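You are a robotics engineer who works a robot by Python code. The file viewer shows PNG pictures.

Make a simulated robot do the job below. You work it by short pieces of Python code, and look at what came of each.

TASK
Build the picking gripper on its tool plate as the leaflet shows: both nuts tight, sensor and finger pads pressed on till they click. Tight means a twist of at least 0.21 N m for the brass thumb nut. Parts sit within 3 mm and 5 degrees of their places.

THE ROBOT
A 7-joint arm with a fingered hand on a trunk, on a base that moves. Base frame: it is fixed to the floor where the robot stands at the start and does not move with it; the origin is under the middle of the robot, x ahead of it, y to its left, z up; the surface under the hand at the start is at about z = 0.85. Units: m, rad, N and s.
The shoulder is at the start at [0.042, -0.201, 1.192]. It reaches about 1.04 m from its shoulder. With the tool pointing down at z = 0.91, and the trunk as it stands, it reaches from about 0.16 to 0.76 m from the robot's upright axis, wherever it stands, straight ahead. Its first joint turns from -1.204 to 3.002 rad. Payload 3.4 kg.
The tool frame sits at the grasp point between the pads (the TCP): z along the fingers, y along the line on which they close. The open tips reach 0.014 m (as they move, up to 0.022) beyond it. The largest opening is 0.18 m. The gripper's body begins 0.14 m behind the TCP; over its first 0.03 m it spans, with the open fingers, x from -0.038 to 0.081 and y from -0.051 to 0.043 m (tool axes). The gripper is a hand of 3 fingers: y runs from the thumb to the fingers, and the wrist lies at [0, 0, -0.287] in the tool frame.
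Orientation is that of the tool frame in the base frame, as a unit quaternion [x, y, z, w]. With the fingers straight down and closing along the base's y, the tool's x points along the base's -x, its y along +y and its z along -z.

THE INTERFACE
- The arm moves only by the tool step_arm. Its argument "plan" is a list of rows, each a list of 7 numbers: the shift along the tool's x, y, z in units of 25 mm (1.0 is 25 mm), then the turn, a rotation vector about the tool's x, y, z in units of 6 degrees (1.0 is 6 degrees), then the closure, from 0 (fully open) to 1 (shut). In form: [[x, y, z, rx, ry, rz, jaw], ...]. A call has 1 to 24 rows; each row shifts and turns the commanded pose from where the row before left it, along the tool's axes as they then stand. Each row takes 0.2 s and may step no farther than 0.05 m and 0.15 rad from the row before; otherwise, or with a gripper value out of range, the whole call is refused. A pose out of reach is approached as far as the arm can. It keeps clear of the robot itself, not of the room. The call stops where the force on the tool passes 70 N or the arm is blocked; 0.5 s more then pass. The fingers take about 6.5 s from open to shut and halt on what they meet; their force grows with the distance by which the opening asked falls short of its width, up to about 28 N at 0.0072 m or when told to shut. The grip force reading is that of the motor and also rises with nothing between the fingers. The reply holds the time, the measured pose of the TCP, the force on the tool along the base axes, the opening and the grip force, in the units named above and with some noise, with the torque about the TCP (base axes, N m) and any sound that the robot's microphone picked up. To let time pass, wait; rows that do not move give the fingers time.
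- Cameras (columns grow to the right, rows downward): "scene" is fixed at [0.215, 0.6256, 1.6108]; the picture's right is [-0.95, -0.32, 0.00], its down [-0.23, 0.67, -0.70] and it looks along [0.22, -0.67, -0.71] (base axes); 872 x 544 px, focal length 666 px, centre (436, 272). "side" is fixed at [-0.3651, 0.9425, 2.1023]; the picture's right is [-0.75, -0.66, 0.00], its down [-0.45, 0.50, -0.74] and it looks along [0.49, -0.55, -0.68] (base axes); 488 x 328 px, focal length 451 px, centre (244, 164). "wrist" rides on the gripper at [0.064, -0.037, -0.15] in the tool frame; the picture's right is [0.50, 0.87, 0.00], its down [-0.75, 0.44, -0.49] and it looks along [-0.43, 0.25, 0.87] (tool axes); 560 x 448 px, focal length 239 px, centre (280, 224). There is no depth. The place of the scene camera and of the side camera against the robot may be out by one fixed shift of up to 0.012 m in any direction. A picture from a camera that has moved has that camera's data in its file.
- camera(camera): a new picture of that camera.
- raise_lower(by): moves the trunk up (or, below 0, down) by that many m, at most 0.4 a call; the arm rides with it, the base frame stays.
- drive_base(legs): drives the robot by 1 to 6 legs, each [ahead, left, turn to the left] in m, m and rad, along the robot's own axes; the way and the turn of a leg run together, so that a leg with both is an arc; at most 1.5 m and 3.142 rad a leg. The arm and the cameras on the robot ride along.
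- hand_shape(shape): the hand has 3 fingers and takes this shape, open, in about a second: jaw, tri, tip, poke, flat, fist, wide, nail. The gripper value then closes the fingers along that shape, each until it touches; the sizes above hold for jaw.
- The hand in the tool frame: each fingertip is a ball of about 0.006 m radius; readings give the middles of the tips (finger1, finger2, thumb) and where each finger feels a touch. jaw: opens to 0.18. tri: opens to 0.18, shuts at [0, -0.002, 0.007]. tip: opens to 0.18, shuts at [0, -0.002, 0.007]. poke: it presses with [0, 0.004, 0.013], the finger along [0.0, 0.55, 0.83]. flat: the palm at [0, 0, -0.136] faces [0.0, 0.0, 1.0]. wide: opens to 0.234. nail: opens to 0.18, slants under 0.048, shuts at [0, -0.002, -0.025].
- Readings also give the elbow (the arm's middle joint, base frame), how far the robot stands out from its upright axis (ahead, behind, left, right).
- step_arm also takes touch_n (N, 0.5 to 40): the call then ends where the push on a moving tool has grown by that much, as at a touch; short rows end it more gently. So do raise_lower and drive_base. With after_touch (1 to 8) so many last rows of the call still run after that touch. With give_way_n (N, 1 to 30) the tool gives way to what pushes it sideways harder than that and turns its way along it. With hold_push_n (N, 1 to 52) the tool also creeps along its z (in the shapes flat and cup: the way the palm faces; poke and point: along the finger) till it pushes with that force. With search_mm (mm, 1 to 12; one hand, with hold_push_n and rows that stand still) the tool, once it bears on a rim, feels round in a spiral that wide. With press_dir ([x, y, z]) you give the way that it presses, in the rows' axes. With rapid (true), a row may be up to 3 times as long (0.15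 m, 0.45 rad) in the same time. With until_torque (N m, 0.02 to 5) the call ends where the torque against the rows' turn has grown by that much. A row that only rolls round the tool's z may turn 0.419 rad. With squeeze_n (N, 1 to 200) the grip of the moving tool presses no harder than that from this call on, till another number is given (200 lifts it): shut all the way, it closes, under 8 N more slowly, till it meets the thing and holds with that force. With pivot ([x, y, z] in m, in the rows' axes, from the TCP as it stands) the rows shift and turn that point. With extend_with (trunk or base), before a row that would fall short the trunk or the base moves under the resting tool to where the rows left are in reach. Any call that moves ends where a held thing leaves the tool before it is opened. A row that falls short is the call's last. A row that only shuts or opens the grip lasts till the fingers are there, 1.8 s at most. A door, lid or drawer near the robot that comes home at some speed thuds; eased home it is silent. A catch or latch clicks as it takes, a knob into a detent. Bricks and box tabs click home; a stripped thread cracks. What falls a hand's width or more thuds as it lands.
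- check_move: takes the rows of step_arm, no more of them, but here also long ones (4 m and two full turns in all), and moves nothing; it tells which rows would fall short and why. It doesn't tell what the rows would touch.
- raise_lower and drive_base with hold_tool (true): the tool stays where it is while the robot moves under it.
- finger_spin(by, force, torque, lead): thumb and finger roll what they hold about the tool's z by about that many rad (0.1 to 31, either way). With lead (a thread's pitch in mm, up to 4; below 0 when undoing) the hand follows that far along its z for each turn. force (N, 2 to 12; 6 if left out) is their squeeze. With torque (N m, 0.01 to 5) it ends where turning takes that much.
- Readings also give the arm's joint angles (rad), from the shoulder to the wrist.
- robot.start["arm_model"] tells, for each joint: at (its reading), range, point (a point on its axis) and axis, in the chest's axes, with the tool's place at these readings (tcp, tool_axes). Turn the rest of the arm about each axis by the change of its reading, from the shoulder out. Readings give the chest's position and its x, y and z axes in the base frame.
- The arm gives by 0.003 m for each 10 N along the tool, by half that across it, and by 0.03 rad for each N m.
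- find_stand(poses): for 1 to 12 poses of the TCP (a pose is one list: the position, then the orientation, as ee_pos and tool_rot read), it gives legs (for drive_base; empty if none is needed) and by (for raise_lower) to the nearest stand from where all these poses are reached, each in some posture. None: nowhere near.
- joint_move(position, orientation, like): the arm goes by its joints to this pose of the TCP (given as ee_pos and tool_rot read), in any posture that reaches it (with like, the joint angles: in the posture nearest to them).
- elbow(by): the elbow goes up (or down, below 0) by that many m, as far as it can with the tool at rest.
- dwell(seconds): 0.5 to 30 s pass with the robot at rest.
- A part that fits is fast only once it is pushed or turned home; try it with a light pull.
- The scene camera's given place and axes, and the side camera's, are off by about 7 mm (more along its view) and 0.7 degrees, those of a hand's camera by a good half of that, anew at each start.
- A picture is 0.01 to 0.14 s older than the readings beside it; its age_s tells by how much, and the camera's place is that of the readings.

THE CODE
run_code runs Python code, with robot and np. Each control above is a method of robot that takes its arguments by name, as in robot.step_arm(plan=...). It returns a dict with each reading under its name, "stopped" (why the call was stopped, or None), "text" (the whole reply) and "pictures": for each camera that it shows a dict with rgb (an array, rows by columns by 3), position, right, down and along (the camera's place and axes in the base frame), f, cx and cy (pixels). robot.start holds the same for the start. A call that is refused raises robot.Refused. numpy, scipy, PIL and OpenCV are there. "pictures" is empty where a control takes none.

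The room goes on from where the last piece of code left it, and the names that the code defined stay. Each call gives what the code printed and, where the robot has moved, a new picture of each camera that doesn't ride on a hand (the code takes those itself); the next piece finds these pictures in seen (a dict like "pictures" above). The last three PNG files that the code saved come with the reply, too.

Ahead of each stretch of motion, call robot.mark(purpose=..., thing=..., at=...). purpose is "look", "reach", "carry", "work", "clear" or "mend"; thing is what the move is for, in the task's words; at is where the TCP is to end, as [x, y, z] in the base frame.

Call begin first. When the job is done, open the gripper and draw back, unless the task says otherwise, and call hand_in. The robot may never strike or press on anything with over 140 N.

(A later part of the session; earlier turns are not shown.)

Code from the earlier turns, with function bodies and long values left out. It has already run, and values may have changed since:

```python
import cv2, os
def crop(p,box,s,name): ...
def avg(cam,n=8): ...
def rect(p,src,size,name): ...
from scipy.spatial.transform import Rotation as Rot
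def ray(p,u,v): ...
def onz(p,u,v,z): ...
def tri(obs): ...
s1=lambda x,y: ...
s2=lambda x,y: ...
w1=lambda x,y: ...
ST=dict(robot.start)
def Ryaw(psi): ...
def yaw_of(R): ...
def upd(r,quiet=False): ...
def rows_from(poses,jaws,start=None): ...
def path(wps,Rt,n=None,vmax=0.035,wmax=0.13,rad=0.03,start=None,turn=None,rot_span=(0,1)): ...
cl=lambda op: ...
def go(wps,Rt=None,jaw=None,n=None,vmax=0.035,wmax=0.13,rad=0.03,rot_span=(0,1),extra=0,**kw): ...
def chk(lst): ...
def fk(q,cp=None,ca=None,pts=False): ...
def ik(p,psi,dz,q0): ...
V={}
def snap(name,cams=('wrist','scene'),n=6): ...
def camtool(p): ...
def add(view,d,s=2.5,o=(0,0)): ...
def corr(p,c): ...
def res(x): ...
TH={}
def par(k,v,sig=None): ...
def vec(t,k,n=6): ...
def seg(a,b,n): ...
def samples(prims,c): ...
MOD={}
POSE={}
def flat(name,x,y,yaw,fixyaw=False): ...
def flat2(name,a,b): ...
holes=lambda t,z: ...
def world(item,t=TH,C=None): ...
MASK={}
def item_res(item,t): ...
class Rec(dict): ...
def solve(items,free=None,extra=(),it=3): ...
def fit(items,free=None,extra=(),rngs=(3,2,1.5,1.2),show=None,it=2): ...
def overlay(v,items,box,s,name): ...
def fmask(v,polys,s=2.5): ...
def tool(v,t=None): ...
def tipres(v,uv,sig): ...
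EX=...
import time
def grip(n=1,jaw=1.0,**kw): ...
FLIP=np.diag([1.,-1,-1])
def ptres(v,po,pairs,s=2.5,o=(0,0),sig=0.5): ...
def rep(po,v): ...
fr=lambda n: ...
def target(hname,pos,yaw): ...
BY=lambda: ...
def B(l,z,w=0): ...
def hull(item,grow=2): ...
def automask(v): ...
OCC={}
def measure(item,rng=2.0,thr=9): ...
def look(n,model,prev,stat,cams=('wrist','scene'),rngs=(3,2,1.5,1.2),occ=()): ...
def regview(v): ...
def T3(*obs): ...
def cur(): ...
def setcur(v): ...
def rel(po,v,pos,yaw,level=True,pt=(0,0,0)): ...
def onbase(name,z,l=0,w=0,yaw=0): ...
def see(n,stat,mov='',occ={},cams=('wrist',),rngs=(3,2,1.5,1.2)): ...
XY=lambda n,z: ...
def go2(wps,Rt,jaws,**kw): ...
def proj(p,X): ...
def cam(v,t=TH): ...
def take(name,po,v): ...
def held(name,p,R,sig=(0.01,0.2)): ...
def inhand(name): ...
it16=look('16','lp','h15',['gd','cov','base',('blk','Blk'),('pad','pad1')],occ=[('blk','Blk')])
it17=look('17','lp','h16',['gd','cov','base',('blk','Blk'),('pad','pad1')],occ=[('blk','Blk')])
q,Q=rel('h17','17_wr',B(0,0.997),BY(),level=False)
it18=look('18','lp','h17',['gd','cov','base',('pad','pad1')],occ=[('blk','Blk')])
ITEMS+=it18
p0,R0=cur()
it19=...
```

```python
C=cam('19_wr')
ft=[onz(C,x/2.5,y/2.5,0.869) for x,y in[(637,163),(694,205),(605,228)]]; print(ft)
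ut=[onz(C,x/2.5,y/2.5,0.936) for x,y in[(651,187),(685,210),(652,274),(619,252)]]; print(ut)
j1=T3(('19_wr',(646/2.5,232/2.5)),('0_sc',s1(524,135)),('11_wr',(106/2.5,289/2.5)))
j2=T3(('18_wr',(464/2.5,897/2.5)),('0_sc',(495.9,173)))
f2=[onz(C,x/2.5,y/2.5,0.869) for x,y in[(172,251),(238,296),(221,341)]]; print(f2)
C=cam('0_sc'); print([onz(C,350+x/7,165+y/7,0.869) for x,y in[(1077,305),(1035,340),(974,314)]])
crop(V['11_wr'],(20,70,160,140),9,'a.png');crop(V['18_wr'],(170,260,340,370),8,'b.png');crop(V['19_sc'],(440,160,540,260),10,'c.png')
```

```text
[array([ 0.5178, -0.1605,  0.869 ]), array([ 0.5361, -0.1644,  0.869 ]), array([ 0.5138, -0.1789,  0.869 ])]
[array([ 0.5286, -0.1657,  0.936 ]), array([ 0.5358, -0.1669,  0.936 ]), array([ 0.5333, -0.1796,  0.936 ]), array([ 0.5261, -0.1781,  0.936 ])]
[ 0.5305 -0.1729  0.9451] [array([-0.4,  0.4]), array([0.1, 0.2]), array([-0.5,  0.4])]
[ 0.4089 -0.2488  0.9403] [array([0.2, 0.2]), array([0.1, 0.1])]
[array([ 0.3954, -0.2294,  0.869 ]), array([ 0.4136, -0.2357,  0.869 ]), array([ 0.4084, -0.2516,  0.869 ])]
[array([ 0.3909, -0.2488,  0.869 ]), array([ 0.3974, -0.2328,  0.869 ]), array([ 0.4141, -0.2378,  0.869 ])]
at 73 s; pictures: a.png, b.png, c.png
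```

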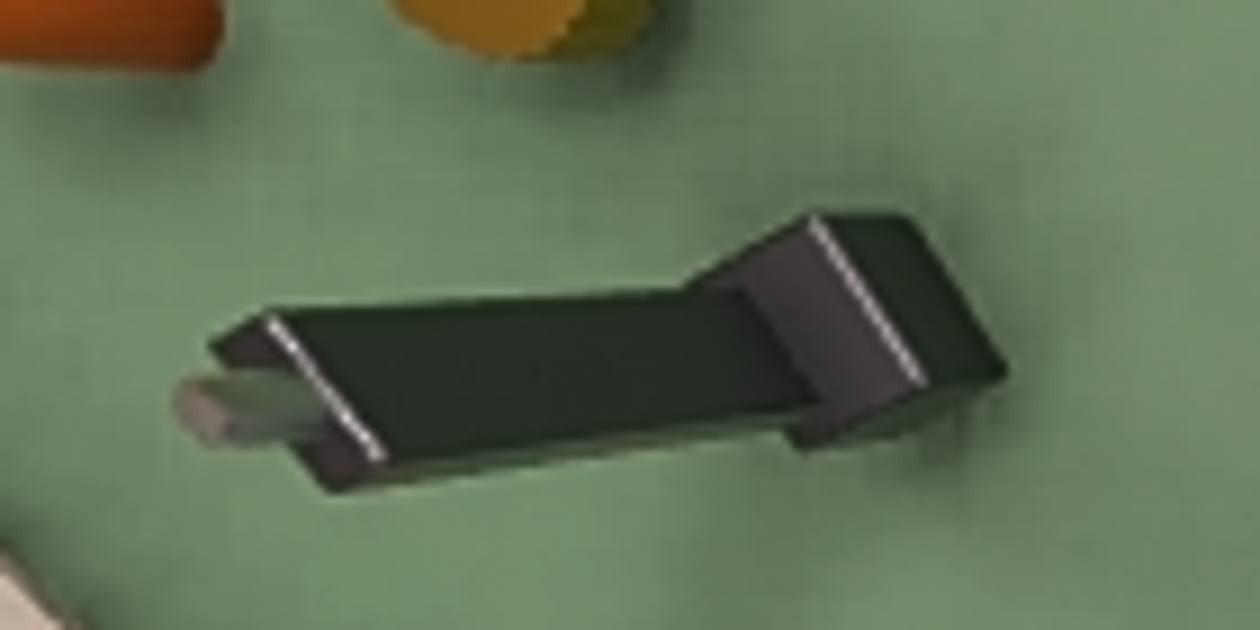

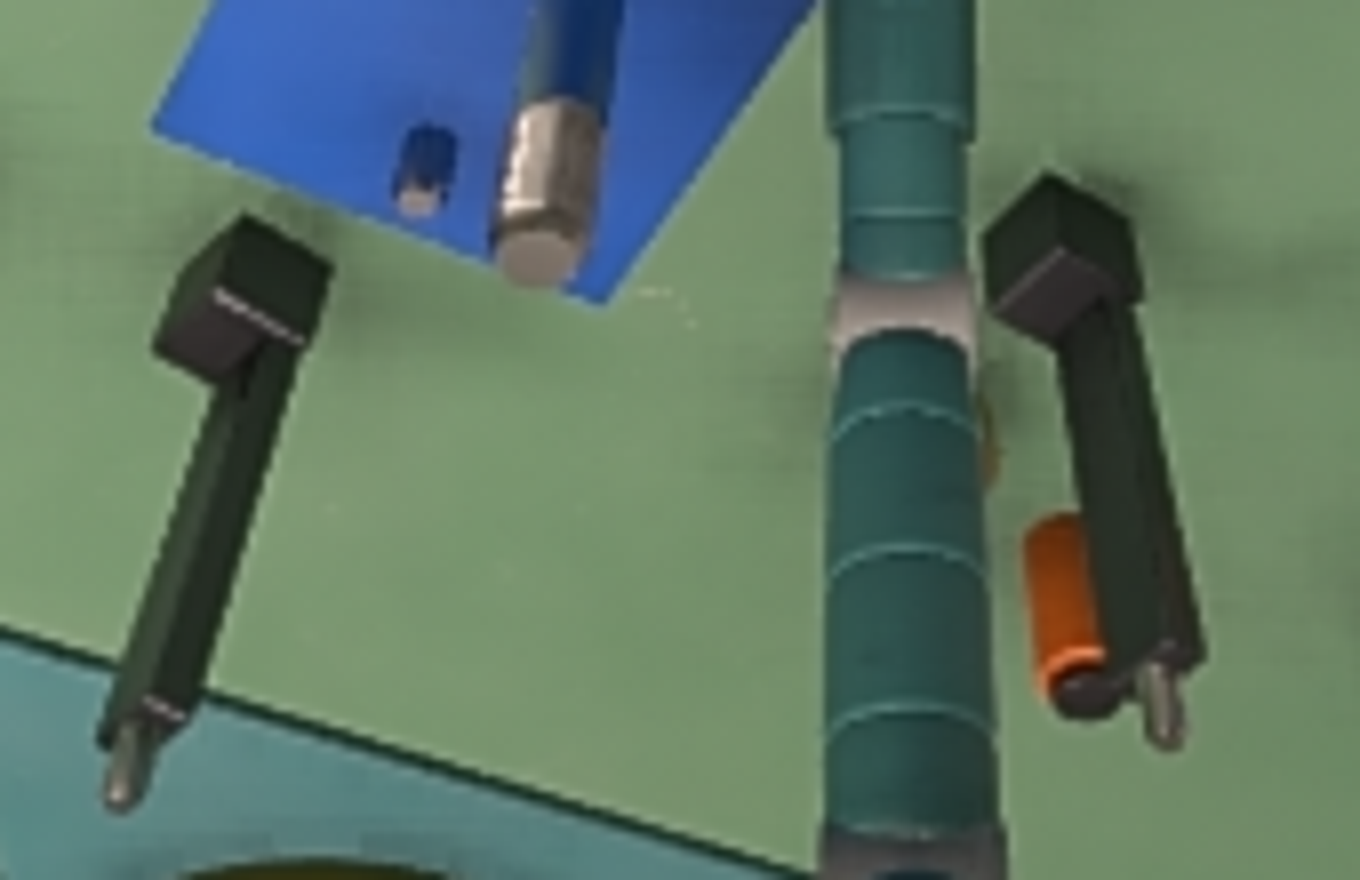

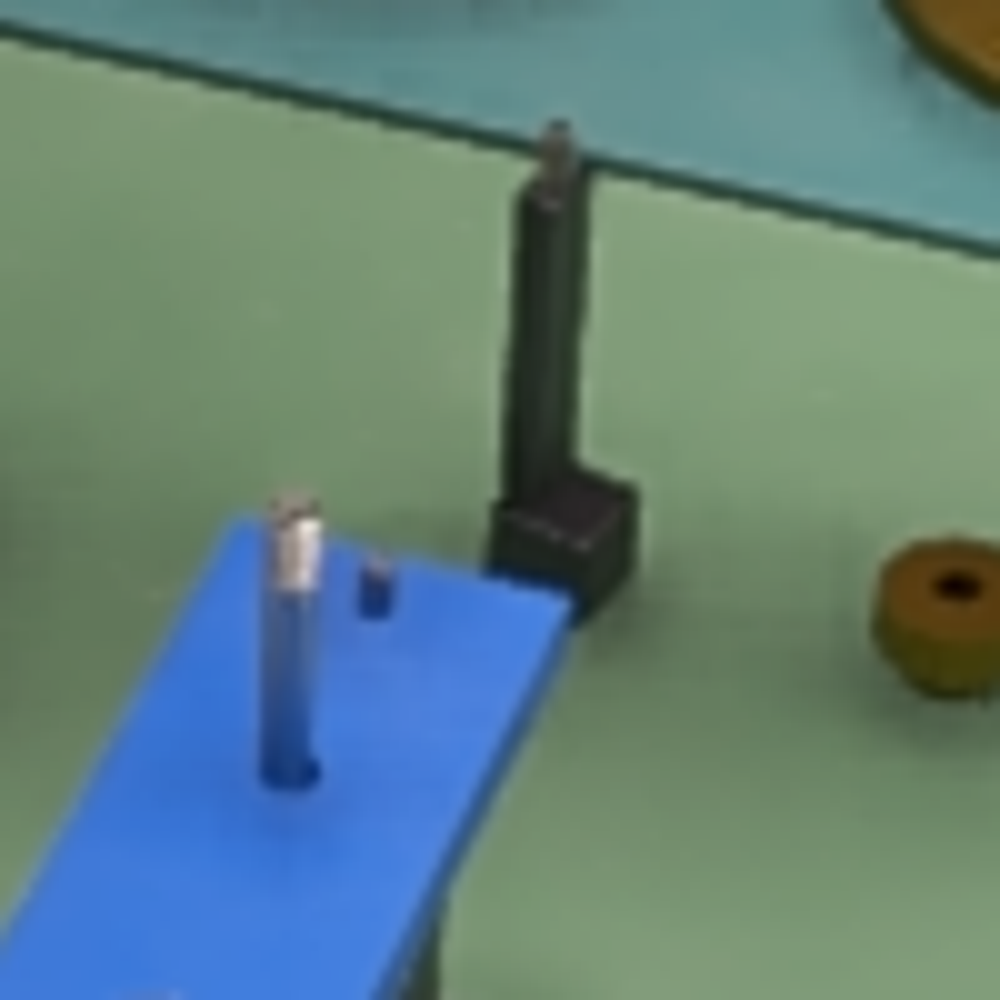

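```python
for k,v in dict(j_a=0.0095,j_b=0.0095,j_h=0.018,j_x0=0.002,j_w=0.0066,j_H=0.082,j_P=0.093,j_px=0.0058,pin_r=0.0025,pin_l=0.099,pin_h=0.009).items(): par(k,v,0.002)
MOD['jaw']=lambda t:[('box',-t['j_a'],t['j_a'],-t['j_b'],t['j_b'],0,t['j_h'],'tbvs'),('box',t['j_x0'],t['j_a'],-t['j_w'],t['j_w'],t['j_h'],t['j_H'],'tvs'),('cyl',t['j_px'],0,t['j_H'],t['j_P']-0.002,t['pin_r'],'v'),('cyl',t['j_px'],0,t['j_H'],t['j_P'],0.0018,'f')]
MOD['pin']=lambda t:[('cyl',t['pin_l'],0,t['lp_h'],t['lp_h']+t['pin_h']-0.002,t['pin_r'],'vb'),('cyl',t['pin_l'],0,0,t['lp_h']+t['pin_h'],0.0018,'f')]
flat('jaw1',0.5250,-0.1717,-12);flat('jaw2',0.4022,-0.2425,-19)
TH['Lp.w']=-0.0004;TH['Lp.l']=0.0005
JI=[(v,'jaw',j) for v in('0_sc','0_wr','1_wr','18_wr','19_wr') for j in('jaw1','jaw2')]+[('11_wr','jaw','jaw1'),('16_wr','jaw','jaw1')]
PI=[('0_sc','pin','lp'),('14_wr','pin','lp'),('4_wr','pin','lp'),('16_wr','pin','h16'),('16_sc','pin','h16'),('18_wr','pin','h18'),('19_sc','pin','Lp'),('19_sc','lp','Lp')]
fit(JI+PI,lambda k:k.startswith(('j','pin','Lp.')),rngs=(3,2,2,1.5,1.2))
ITEMS+=JI+PI+it19+[('11_wr','sens','sens'),('11_wr','nut','nut1'),('11_wr','pad','pad2'),('13_wr','pad','pad2'),('16_wr','nut','nut2'),('19_wr','nut','nut2')]
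for k in('hr','lp_r'): TH[k]+=0.0003
t0=time.time();fit(ITEMS,extra=EX,rngs=(1.5,1.2),show=lambda k:(not k.startswith('h') or k in('hr','hs')) and ('_wr' not in k or k[:2]=='19'));print(time.time()-t0)
overlay('18_wr',ITEMS,(170,260,340,370),8,'b.png');overlay('19_wr',ITEMS,(0,50,390,220),4,'a.png');overlay('11_wr',ITEMS,(0,30,160,180),8,'c.png')
```

```text
med px 0.187 n 1254 Lp.a=-0.0004(1.3) Lp.l=-0.0003(0.5) Lp.w=-0.0007(0.2) Lp.z=0.0834(0.6) j_H=0.0840(0.1) j_P=0.0948(0.1) j_a=0.0096(0.0) j_b=0.0096(0.0) j_h=0.0183(0.1) j_px=0.0060(0.1) j_w=0.0068(0.0) j_x0=0.0025(0.1) jaw1.a=-0.1879(5.9) jaw1.x=0.5244(0.0) jaw1.y=-0.1715(0.0) jaw2.a=-0.2919(6.6) jaw2.x=0.4021(0.0) jaw2.y=-0.2407(0.0) pin_h=0.0091(0.1) pin_l=0.0991(0.1) pin_r=0.0028(0.0)
med px 0.180 n 8246 19_wr.0=0.0003(0.4) 19_wr.1=0.0005(0.3) 19_wr.2=0.0001(0.3) 19_wr.3=0.0009(0.9) 19_wr.4=0.0003(0.7) 19_wr.5=0.0012(0.7) Blk.a=-0.0069(1.0) Blk.l=-0.0002(0.1) Blk.w=0.0001(0.1) Blk.z=0.0415(0.2) L=0.0723(0.1) Lp.a=-0.0000(1.3) Lp.l=-0.0002(0.5) Lp.w=-0.0006(0.2) Lp.z=0.0831(0.6) W=0.0218(0.0) base.a=-1.6220(1.4) base.x=0.4097(0.2) base.y=-0.0189(0.2) blk.a=-2.4769(1.5) blk.x=0.3651(0.3) blk.y=0.2111(0.3) blk2.a=-2.4939(1.6) blk2.x=0.3806(0.3) blk2.y=0.1958(0.3) blk_h=0.0390(0.1) bore=0.0135(0.0) bp_L=0.0845(0.1) bp_W=0.0647(0.1) bp_h=0.0109(0.2) cov.a=1.2890(1.4) cov.x=0.3089(0.3) cov.y=0.0240(0.3) cov_h=0.0068(0.1) cs0=-0.0003(0.9) cs1=0.0035(0.6) cs2=0.0034(1.1) cs3=0.0005(0.4) cs4=-0.0056(1.0) cs5=0.0078(1.0) cw0=-0.0027(0.2) cw1=-0.0034(0.3) cw2=-0.0066(0.5) cw3=0.0037(0.5) cw4=-0.0020(0.7) cw5=-0.0025(1.2) gd.a=1.6281(1.4) gd.x=0.5809(0.3) gd.y=0.0473(0.3) gd_W=0.0220(0.0) gd_h=0.0288(0.1) hr=0.0046(0.0) hs=0.0599(0.1) j_H=0.0839(0.2) j_P=0.0946(0.2) j_a=0.0096(0.0) j_b=0.0096(0.0) j_h=0.0183(0.1) j_px=0.0061(0.1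) j_w=0.0068(0.0) j_x0=0.0025(0.1) jaw1.a=-0.1878(6.6) jaw1.x=0.5250(0.3) jaw1.y=-0.1713(0.3) jaw2.a=-0.2915(6.8) jaw2.x=0.4026(0.4) jaw2.y=-0.2406(0.4) lp.a=0.0914(1.4) lp.x=0.5993(0.4) lp.y=0.2474(0.4) lp_L=0.1119(0.2) lp_W=0.0271(0.0) lp_h=0.0110(0.1) lp_r=0.0071(0.0) nut1.a=0.0000(0.1) nut1.x=0.5230(0.4) nut1.y=-0.2195(0.4) nut2.a=0.0000(0.1) nut2.x=0.3334(0.4) nut2.y=-0.2395(0.4) nut_h=0.0171(0.2) nut_h0=0.0060(3.0) nut_hr=0.0039(0.0) nut_r=0.0138(0.0) pad1.a=0.0000(0.1) pad1.x=0.5209(0.2) pad1.y=-0.0148(0.2) pad2.a=0.0000(0.1) pad2.x=0.5971(0.4) pad2.y=-0.1472(0.4) pad_h=0.0168(0.2) pad_r=0.0068(0.0) pin_h=0.0089(0.1) pin_l=0.0993(0.2) pin_r=0.0029(0.0) pist.a=-0.0000(0.1) pist.x=0.5140(0.2) pist.y=0.0342(0.2) ps_H=0.0505(0.2) ps_h=0.0248(0.2) ps_r=0.0125(0.0) ps_r2=0.0054(0.0) rod_h=0.1449(0.2) rod_r=0.0036(0.0) se_H=0.0325(0.3) se_h=0.0299(0.3) se_r=0.0087(0.0) se_r2=0.0068(0.1) sens.a=0.0000(0.1) sens.x=0.5694(0.4) sens.y=-0.2431(0.4) tp_L=0.0739(0.1) tp_W=0.0309(0.1) tp_h=0.0399(0.2) zt=0.8508(0.7)
4.081602334976196
at 73 s; pictures: b.png, a.png, c.png
```

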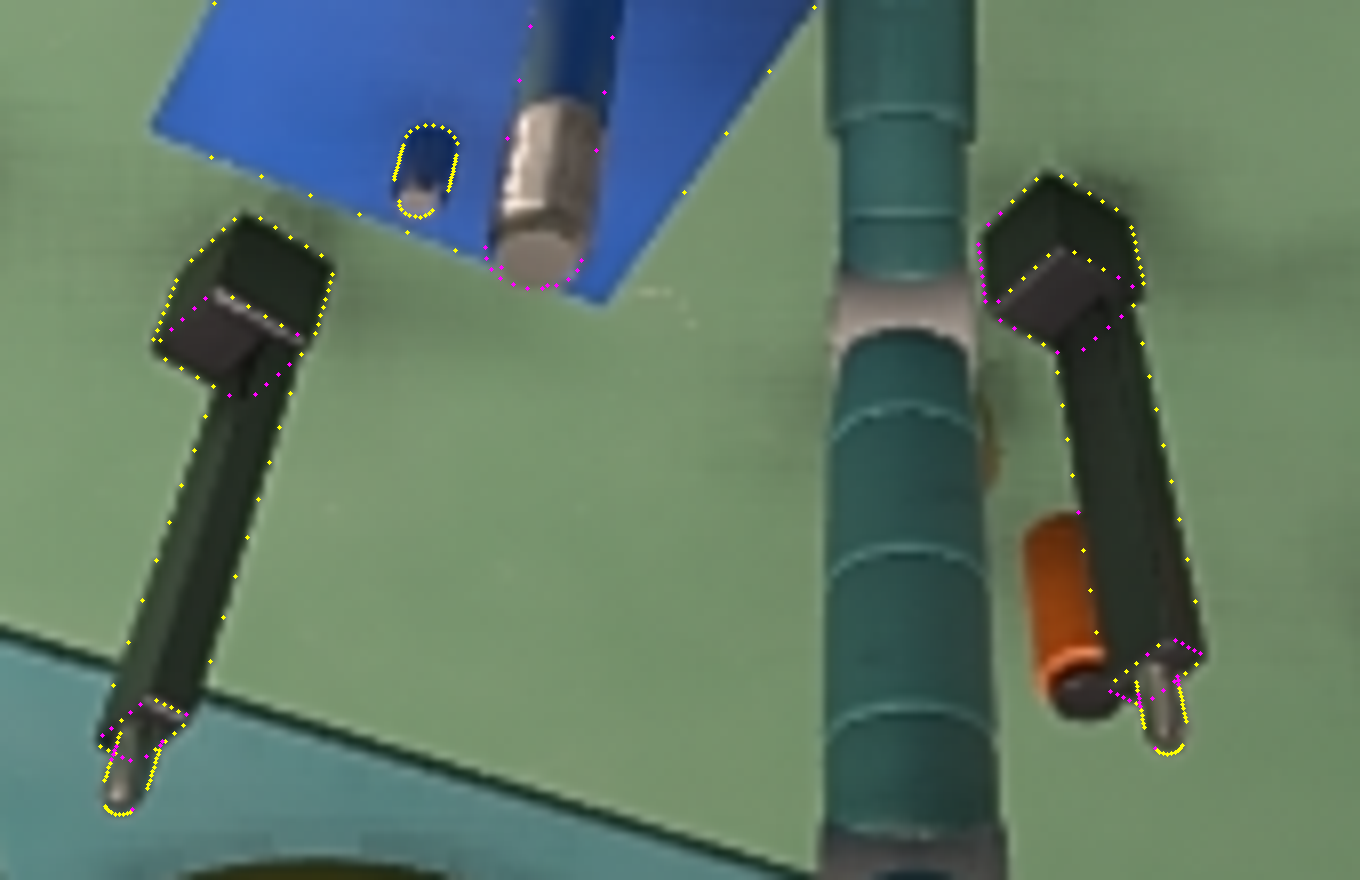

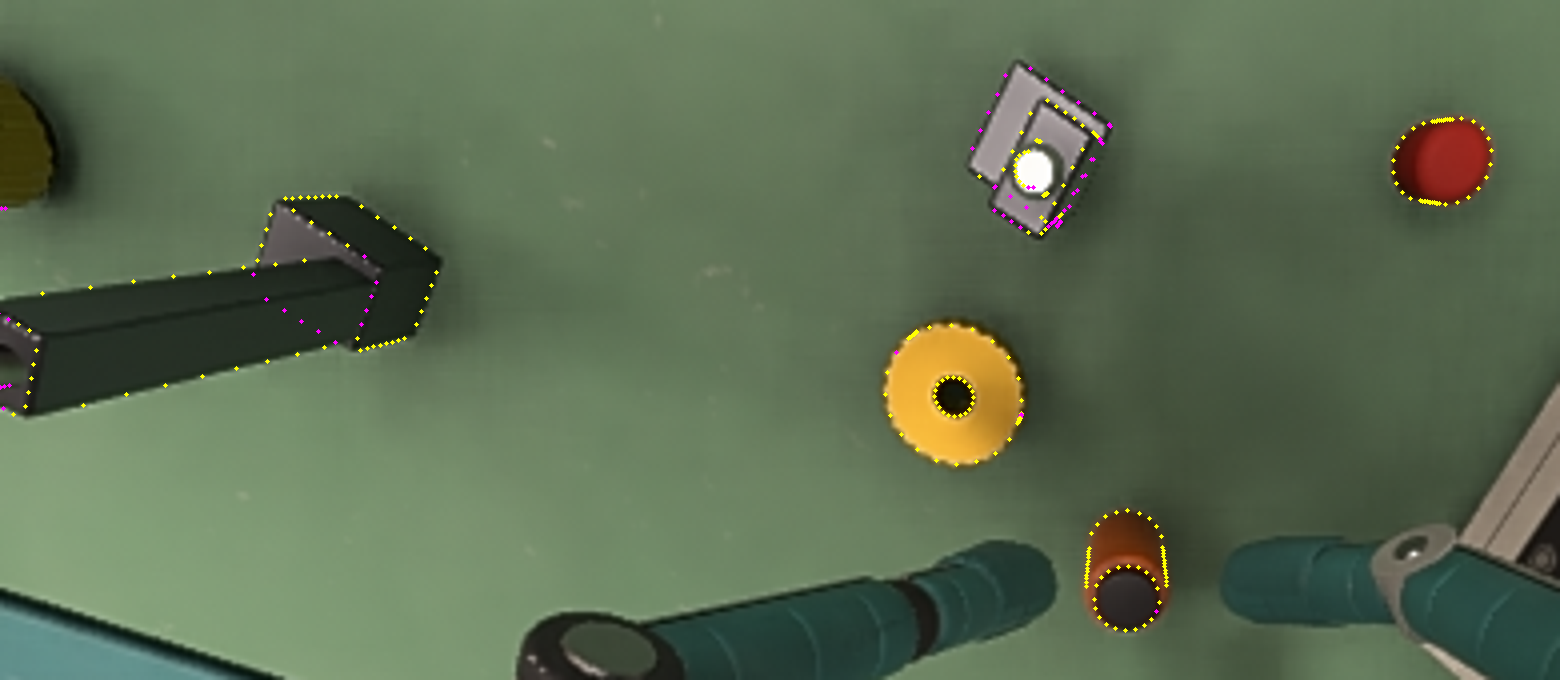

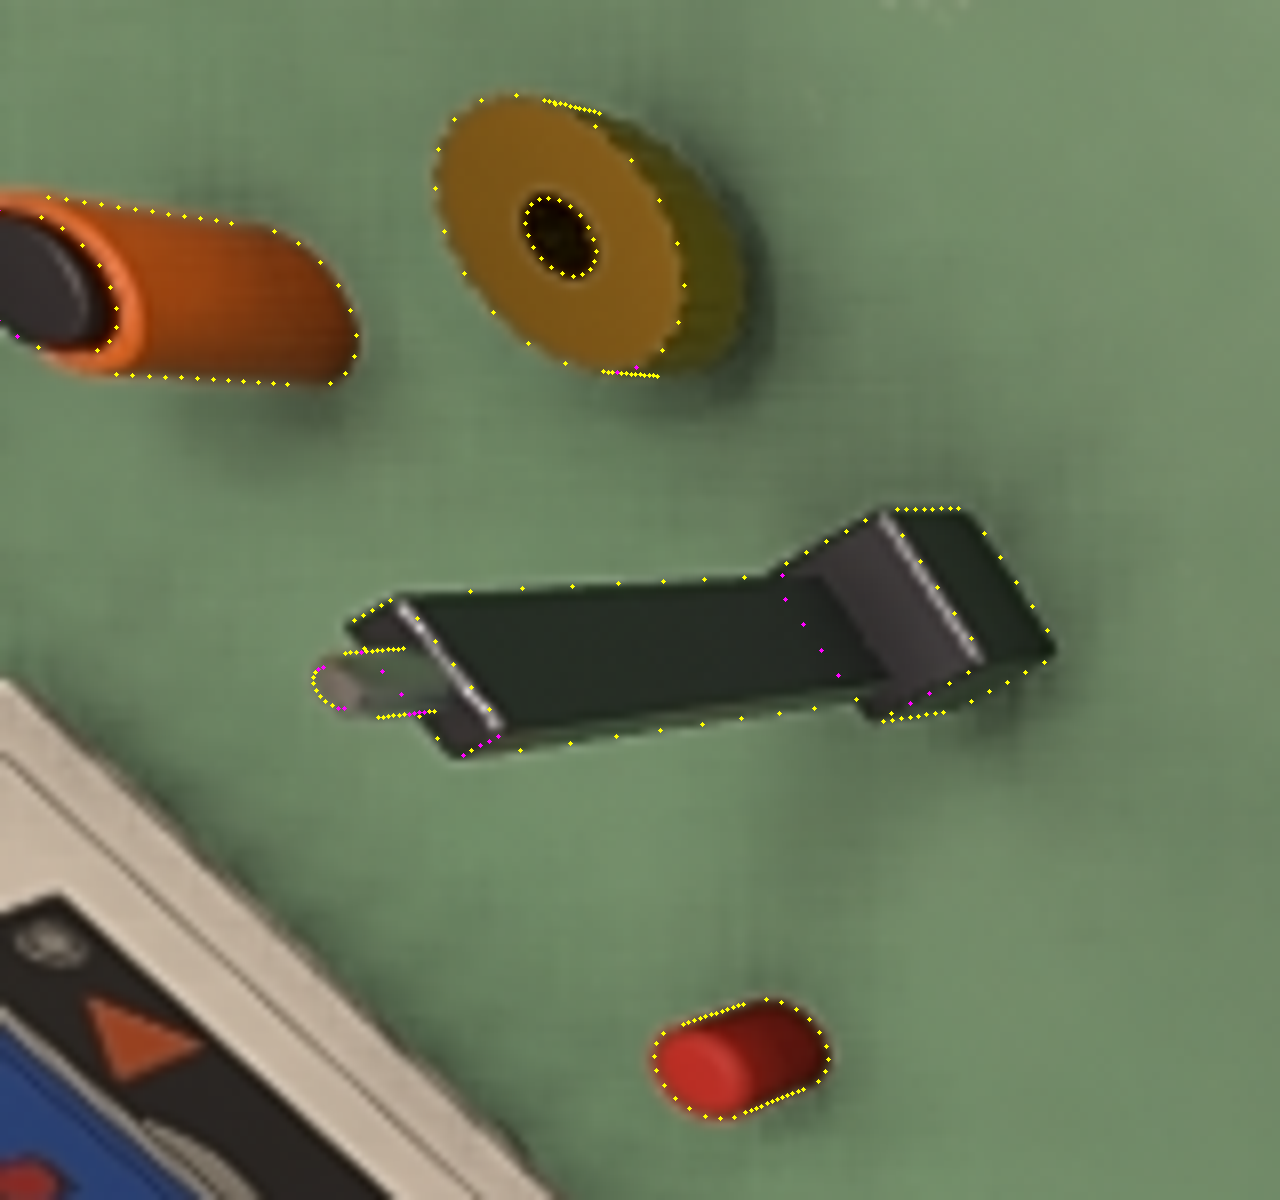

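```python
setcur('19_wr')
r=go([XY('sens',0.895),XY('sens',0.8775)],80,jaw=cl(0.029),vmax=0.008,rad=0.005,touch_n=3)
if not r['stopped']: grip(2,squeeze_n=20)
snap('20',('wrist','scene')); take('h20','sens','20_wr'); print(inhand('h20'))
overlay('20_wr',[('20_wr','sens','h20')],(220,150,350,270),8,'a.png')
```

```text
t 74.8 p [ 0.5686 -0.2428  0.8781] yaw 80.01 z [ 0.0017 -0.0007] F [-0.4, 0.3, -0.6] T [-0.02, 0.01, 0.02] op 0.0293 gf 0.1 stop None
   tips [[0.0181, 0.0105, 0.0061], [-0.0187, 0.0098, 0.0071], [0.0001, -0.021, 0.0069]] q [1.587, 0.89, -1.552, 1.175, 1.541, -1.534, 0.459] {"joints allow a turn about the tool's z of": [2.443, -3.316]}
t 76.2 p [ 0.5686 -0.2428  0.8779] yaw 79.95 z [ 0.0016 -0.0007] F [-0.2, -0.3, 0.1] T [0.01, -0.02, -0.02] op 0.0151 gf 19.7 stop None
   tips [[0.0112, 0.0075, 0.0068], [-0.0108, 0.0072, 0.0066], [-0.0002, -0.0101, 0.0063]] q [1.587, 0.89, -1.552, 1.175, 1.541, -1.534, 0.459] {'mean force': [-0.14, 0.02, 0.22], 'touch': [[0.0079, 0.0054, 0.0064], [-0.008, 0.005, 0.0072], [-0.0007, -0.0067, 0.0057]], "joints allow a turn about the tool's z of": [2.443, -3.316]}
(array([-0.0002,  0.0004,  0.0264]), array([[ 0.1741,  0.9847,  0.0006],
       [ 0.9847, -0.1741,  0.0019],
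       [ 0.002 ,  0.0002, -1.    ]]))
at 76 s; pictures: scene, side, a.png
```

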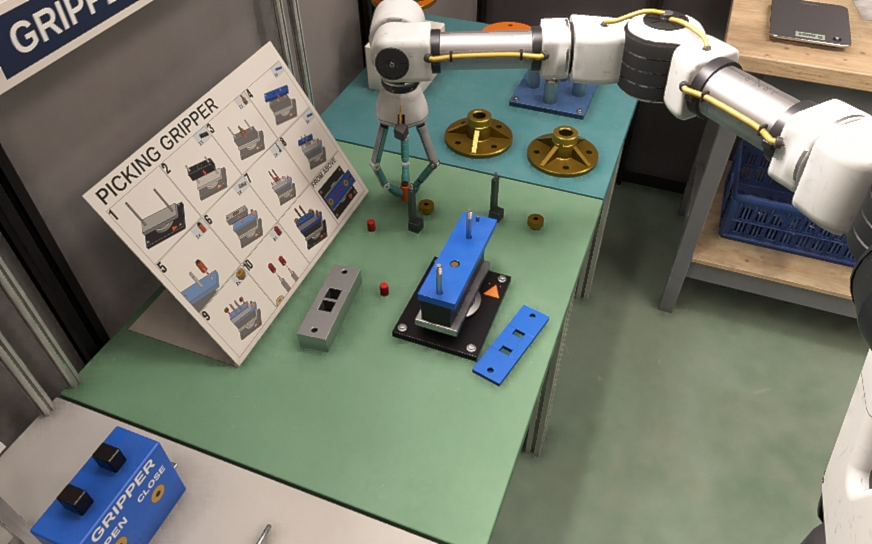

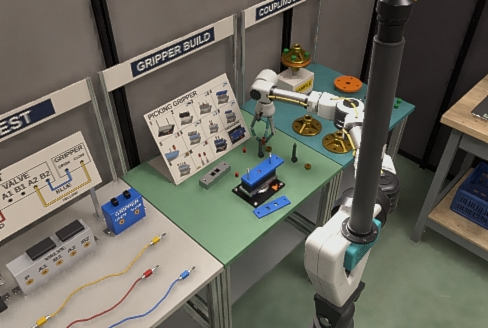

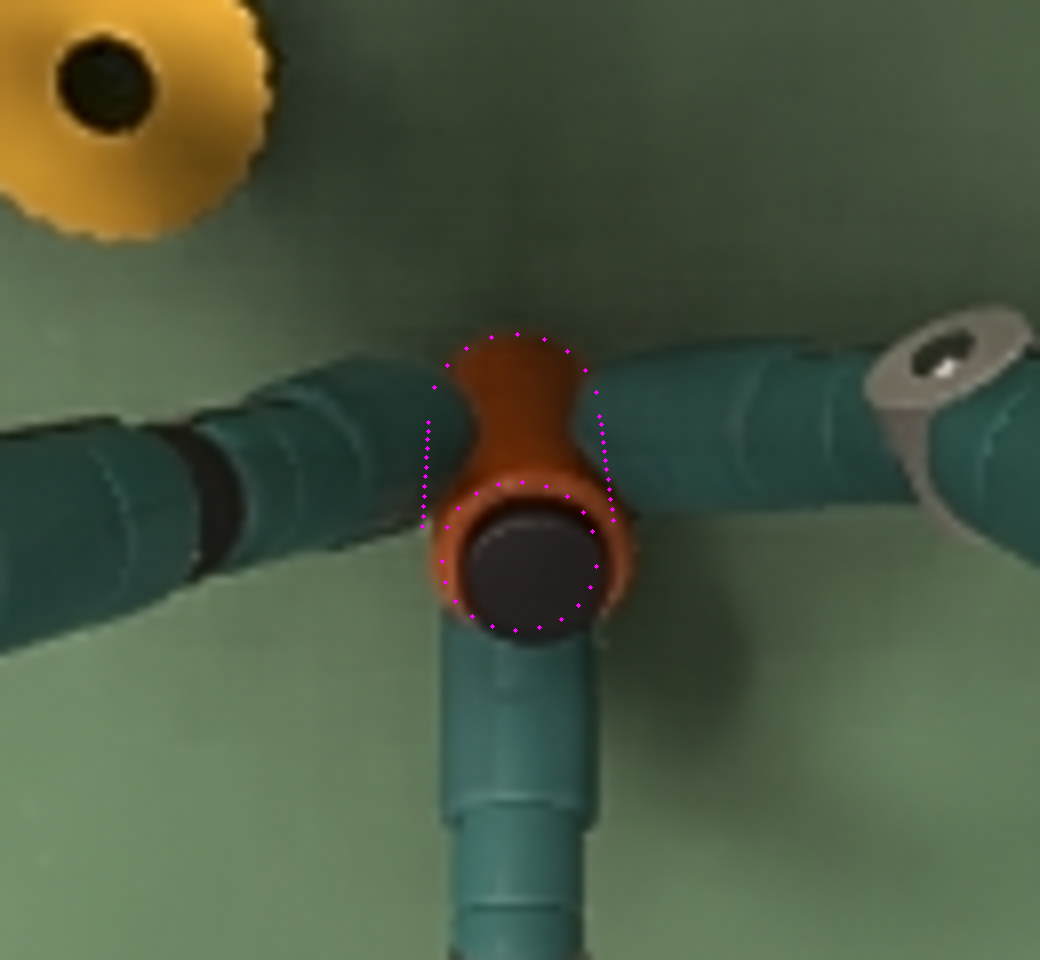

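```python
def automask(v):
    C=cam(v); p,R=tool(v.split('_')[0]+'_wr'); mk=np.zeros(V[v]['rgb'].shape[:2],np.uint8); mt=mk.copy()
    for tip,a in zip(V[v]['st']['fingertips'],(30,150,270)):
        e=np.array([np.cos(np.radians(a)),np.sin(np.radians(a)),0]); tip=np.array(tip); r=tip@e
        kn=e*(0.062+0.27*r)+(tip-e*r)*[.5,.5,0]+[0,0,-0.072]; ba=e*0.035+[0,0,-0.145]; mid=tip*0.62+kn*0.38+e*0.005; m1=tip*0.4+mid*0.6
        for A,Bb,r0,r1,M in((tip,m1,0.0095,0.011,mt),(m1,mid,0.009,0.0095,mk),(mid,kn,0.0095,0.012,mk),(kn,ba,0.012,0.011,mk)):
            for s in np.linspace(0,1,25):
                X=R@(A+(Bb-A)*s)+p; d=(X-C['position'])@C['along']
                if d>0.015: u=proj(C,X); cv2.circle(M,(int(u[0]),int(u[1])),int(C['f']*(r0+(r1-r0)*s)/d+1),1,-1)
    im=V[v]['rgb'].astype(float)+1; teal=((im[...,2]-im[...,0])/im[...,1]>0.2)&(np.abs(im[...,1]-im[...,2])/im[...,1]<0.2)
    MASK[v]=mk|cv2.dilate((teal&(mt>0)).astype(np.uint8),np.ones((3,3),np.uint8))
def at(po,l,v=None):
    p,R=POSE[po](TH,v); return p+R@np.array(l)
pin=at('Lp',[TH['pin_l'],0,TH['lp_h']]); print(pin)
robot.mark(purpose='carry',thing='sensor',at=[float(pin[0]),float(pin[1]),0.971])
go([XY('sens',1.01),(pin[0],pin[1],1.01),(pin[0],pin[1],0.990)],65,rad=0.04,vmax=0.03,rot_span=(0.3,0.9))
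MOD['sens']=lambda t:[('cyl',0,0,0,t['se_h'],t['se_r'],'vb'),('cyl',0,0,t['se_h'],t['se_H'],t['se_r2'],'fb')]
held('h20b',[0,0.0004,0.0264],Rot.from_rotvec([0.065,0,0]).as_matrix()@FLIP)
it21=look('21','sens','h20b',['cov','base',('lp','Lp'),'gd',('pad','pad1')],occ=[('lp','Lp'),('blk','Blk')],cams=('wrist','scene','side'))
overlay('21_wr',it21+[('21_wr','pin','Lp')],(220,140,350,260),8,'a.png');overlay('21_sc',it21+[('21_sc','pin','Lp')],(440,170,520,250),12,'b.png');overlay('21_wr',it21,(0,0,560,448),2.5,'c.png')
```

```text
[ 0.404  -0.1178  0.9449]
t 79.7 p [ 0.4049 -0.1183  0.99  ] yaw 64.73 z [-0.0044 -0.004 ] F [0.4, -0.1, -0.3] T [0.01, 0.03, 0.0] op 0.0156 gf 19.7 stop None
   tips [[0.0112, 0.0075, 0.0068], [-0.0108, 0.0072, 0.0066], [-0.0002, -0.0101, 0.0063]] q [1.773, 1.196, -1.501, 2.033, 1.698, -1.733, 1.288] {'touch': [[0.0075, 0.0059, 0.0072], [-0.0084, 0.0054, 0.0072], [0.0005, -0.0069, 0.006]], "joints allow a turn about the tool's z of": [1.745, -4.189]}
med px 0.174 n 231 21_wr.0=-0.0002(0.2) 21_wr.1=-0.0003(0.3) 21_wr.2=0.0000(0.2) 21_wr.3=0.0001(1.1) 21_wr.4=0.0012(0.5) 21_wr.5=-0.0007(0.4) h21.0=0.0008(0.2) h21.1=-0.0001(0.3) h21.2=0.0243(0.4) h21.3=0.0013(9.2) h21.4=-0.0141(7.0) h21.5=-0.0004(200.0)
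h21 at [ 0.4052 -0.1176  0.9659] yaw 64.77 up [ 0.058 -0.038]
at 80 s; pictures: scene, side, a.png, b.png, c.png
```

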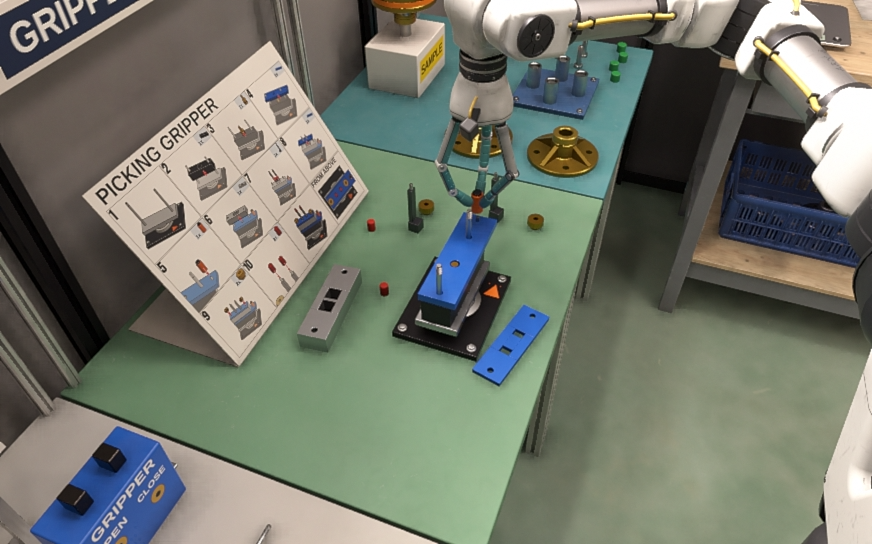

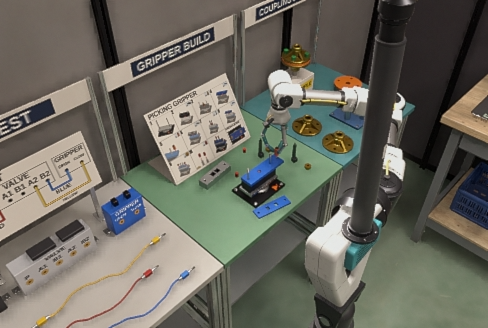

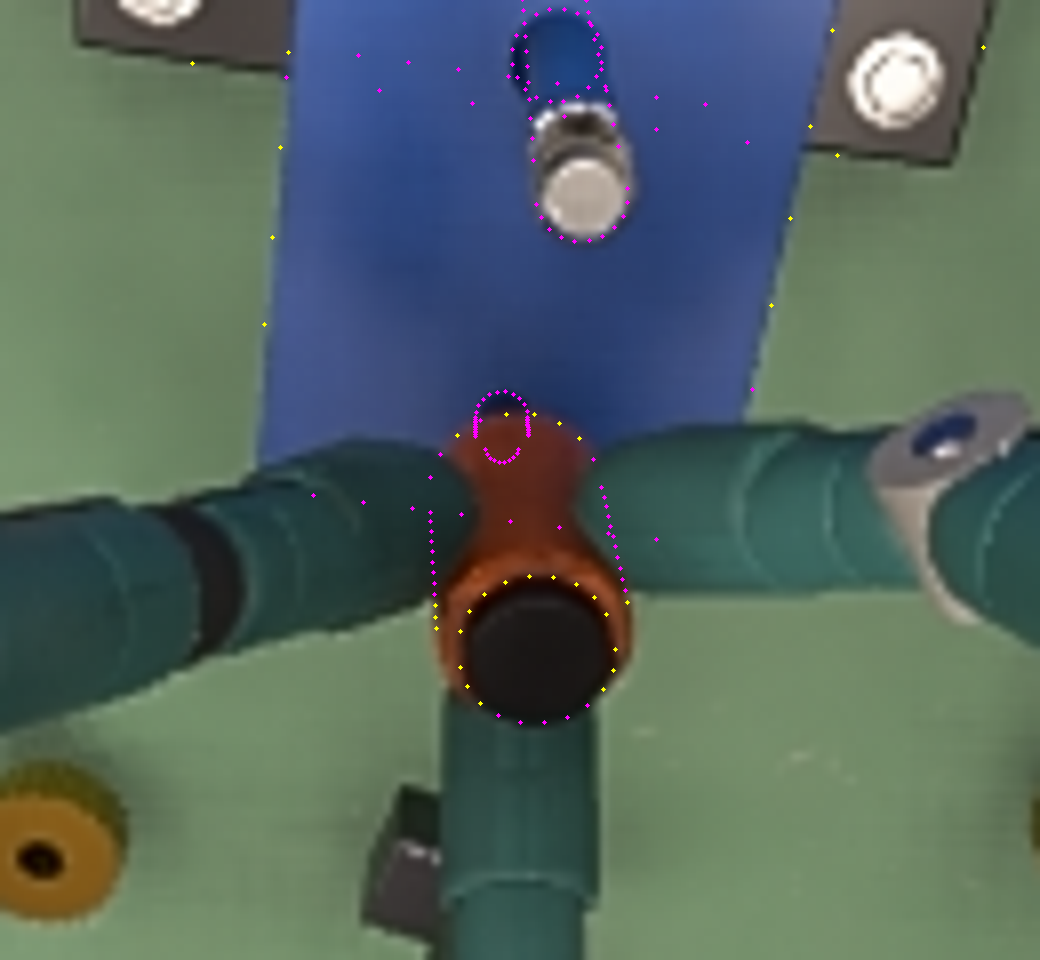

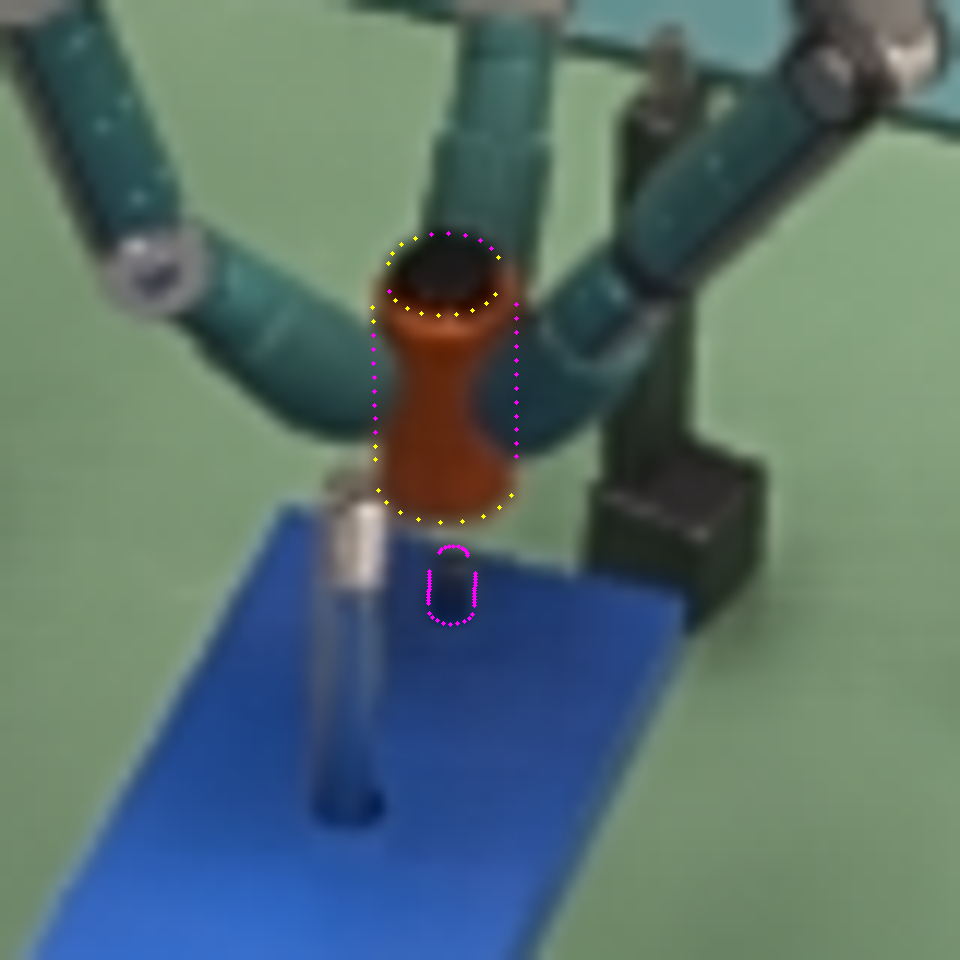

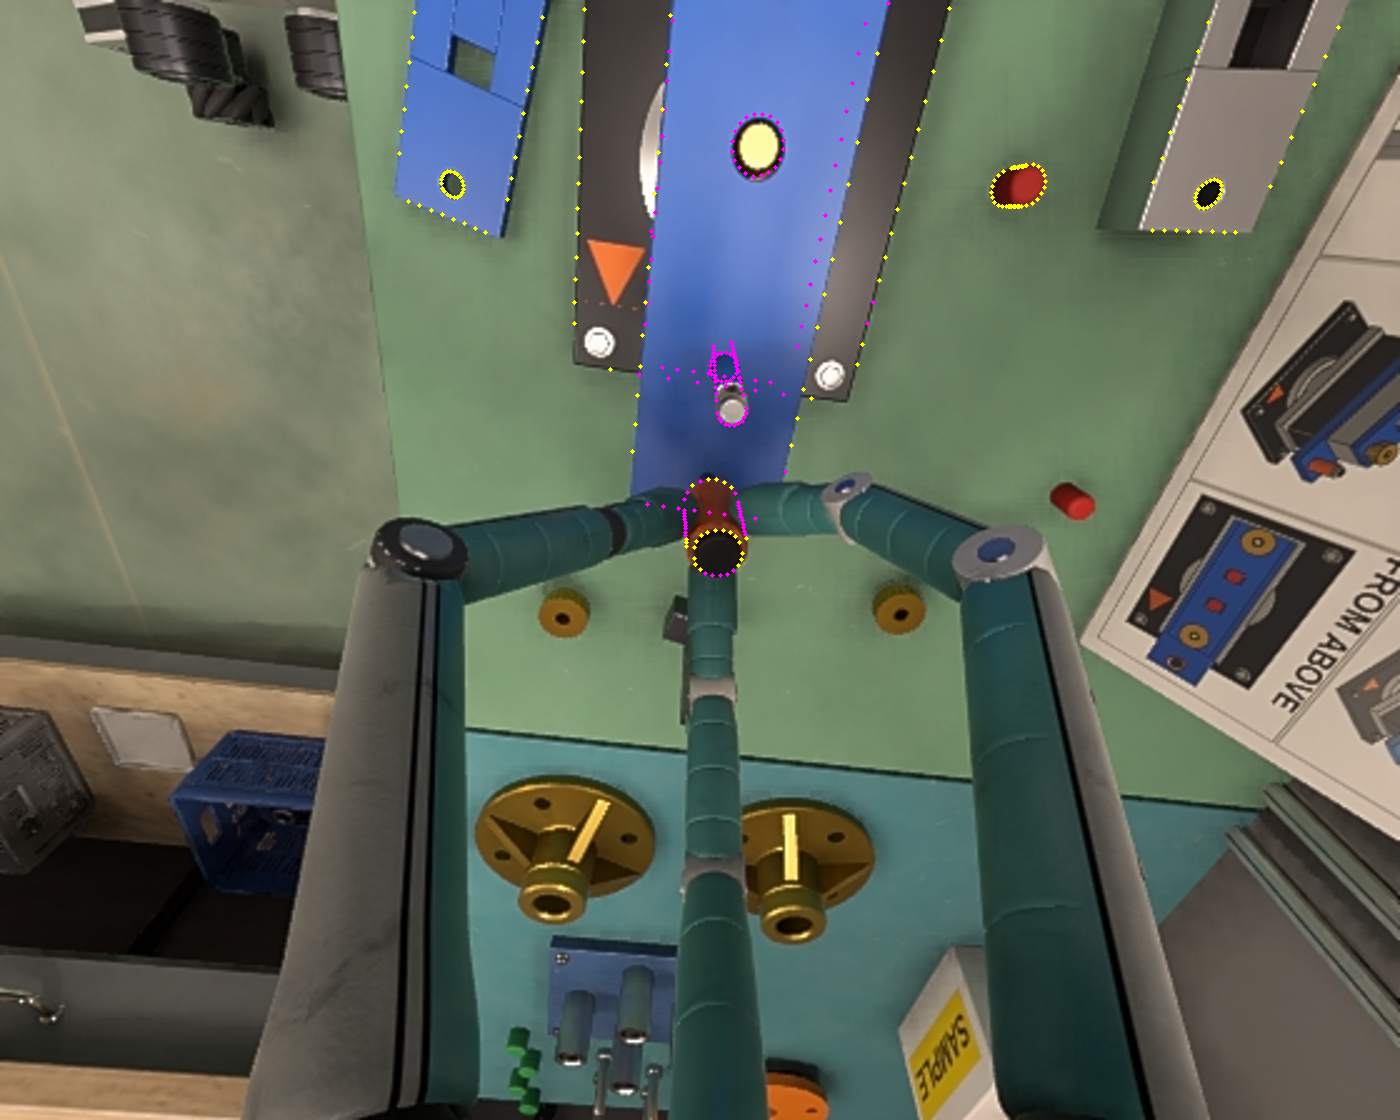

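```python
def look(n,model,prev,stat,cams=('wrist','scene'),rngs=(3,2,1.5,1.2),occ=(),mov=''):
    # occ: stack from top to bottom; each hides only what is below it
    snap(n,cams); h='h'+n; held(h,*inhand(prev)); w=n+'_wr'; regview(w); occ=list(occ)
    it=[(n+'_'+c[:2],model,h) for c in cams if c!='side']; st=[(w,*(m if isinstance(m,tuple) else (m,m))) for m in stat]
    for x in st: OCC[x]=[it[0]]+[(w,*o) for o in (occ[:occ.index(x[1:])] if x[1:] in occ else occ)]
    fit(it+st,fr(h+' '+w+' '+mov),rngs=rngs,show=lambda k:True); rep(h,w); return it+st
OCC[('21_wr','lp','Lp')]=[('21_wr','sens','h21')]
ex=[('21_wr','nut','nut1'),('21_wr','nut','nut2'),('21_wr','pad','pad2'),('21_sc','lp','Lp')]
fit(it21+ex+[('19_sc','lp','Lp'),('19_sc','pin','Lp')],fr('21_wr h21 Lp'),rngs=(1.5,1.2)); p,R=rep('h21','21_wr')
ITEMS+=it21[2:]+ex
pin=at('Lp',[TH['pin_l'],0,TH['lp_h']]); print(pin)
q,Q=rel('h21','21_wr',pin+[0,0,0.0115],64.8)
go([q],Q,vmax=0.004,wmax=0.03)
it22=look('22','sens','h21',['cov','base',('lp','Lp'),'gd',('pad','pad1'),('nut','nut1'),('nut','nut2'),('pad','pad2')],occ=[('lp','Lp'),('blk','Blk')])
overlay('22_wr',it22+[('22_wr','pin','Lp')],(220,140,350,260),8,'a.png');overlay('22_sc',it22+[('22_sc','pin','Lp')],(440,170,520,250),12,'b.png')
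```

```text
med px 0.172 n 609 Lp.a=-0.0003(0.9) Lp.l=0.0003(0.1) Lp.w=-0.0005(0.1) Lp.z=0.0825(0.1) h21.0=0.0007(0.2) h21.1=-0.0000(0.3) h21.2=0.0245(0.4) h21.3=0.0004(8.7) h21.4=-0.0163(7.0) h21.5=-0.0000(200.0)
h21 at [ 0.4053 -0.1175  0.966 ] yaw 64.78 up [ 0.0562 -0.0378]
[ 0.404  -0.1183  0.9443]
t 80.9 p [ 0.4016 -0.118   0.9792] yaw 64.88 z [ 0.0498 -0.0371] F [-0.3, 0.2, -0.1] T [-0.02, -0.01, 0.0] op 0.0153 gf 20.4 stop None
   tips [[0.0116, 0.0072, 0.0061], [-0.0108, 0.0072, 0.0066], [-0.0002, -0.0101, 0.0063]] q [1.754, 1.225, -1.51, 2.11, 1.623, -1.695, 1.325] {'touch': [[0.0086, 0.006, 0.0066], [-0.0075, 0.0062, 0.0075], [0.0005, -0.0069, 0.0064]], "joints allow a turn about the tool's z of": [1.571, -4.189]}
med px 0.181 n 400 22_wr.0=0.0004(0.1) 22_wr.1=0.0002(0.1) 22_wr.2=-0.0015(0.1) 22_wr.3=-0.0010(0.5) 22_wr.4=-0.0006(0.4) 22_wr.5=0.0021(0.3) h22.0=0.0006(0.2) h22.1=-0.0000(0.3) h22.2=0.0247(0.4) h22.3=-0.0030(8.6) h22.4=0.0001(7.2) h22.5=0.0070(199.7)
h22 at [ 0.404  -0.118   0.9554] yaw 65.21 up [-0.0009 -0.0031]
at 81 s; pictures: scene, side, a.png, b.png
```

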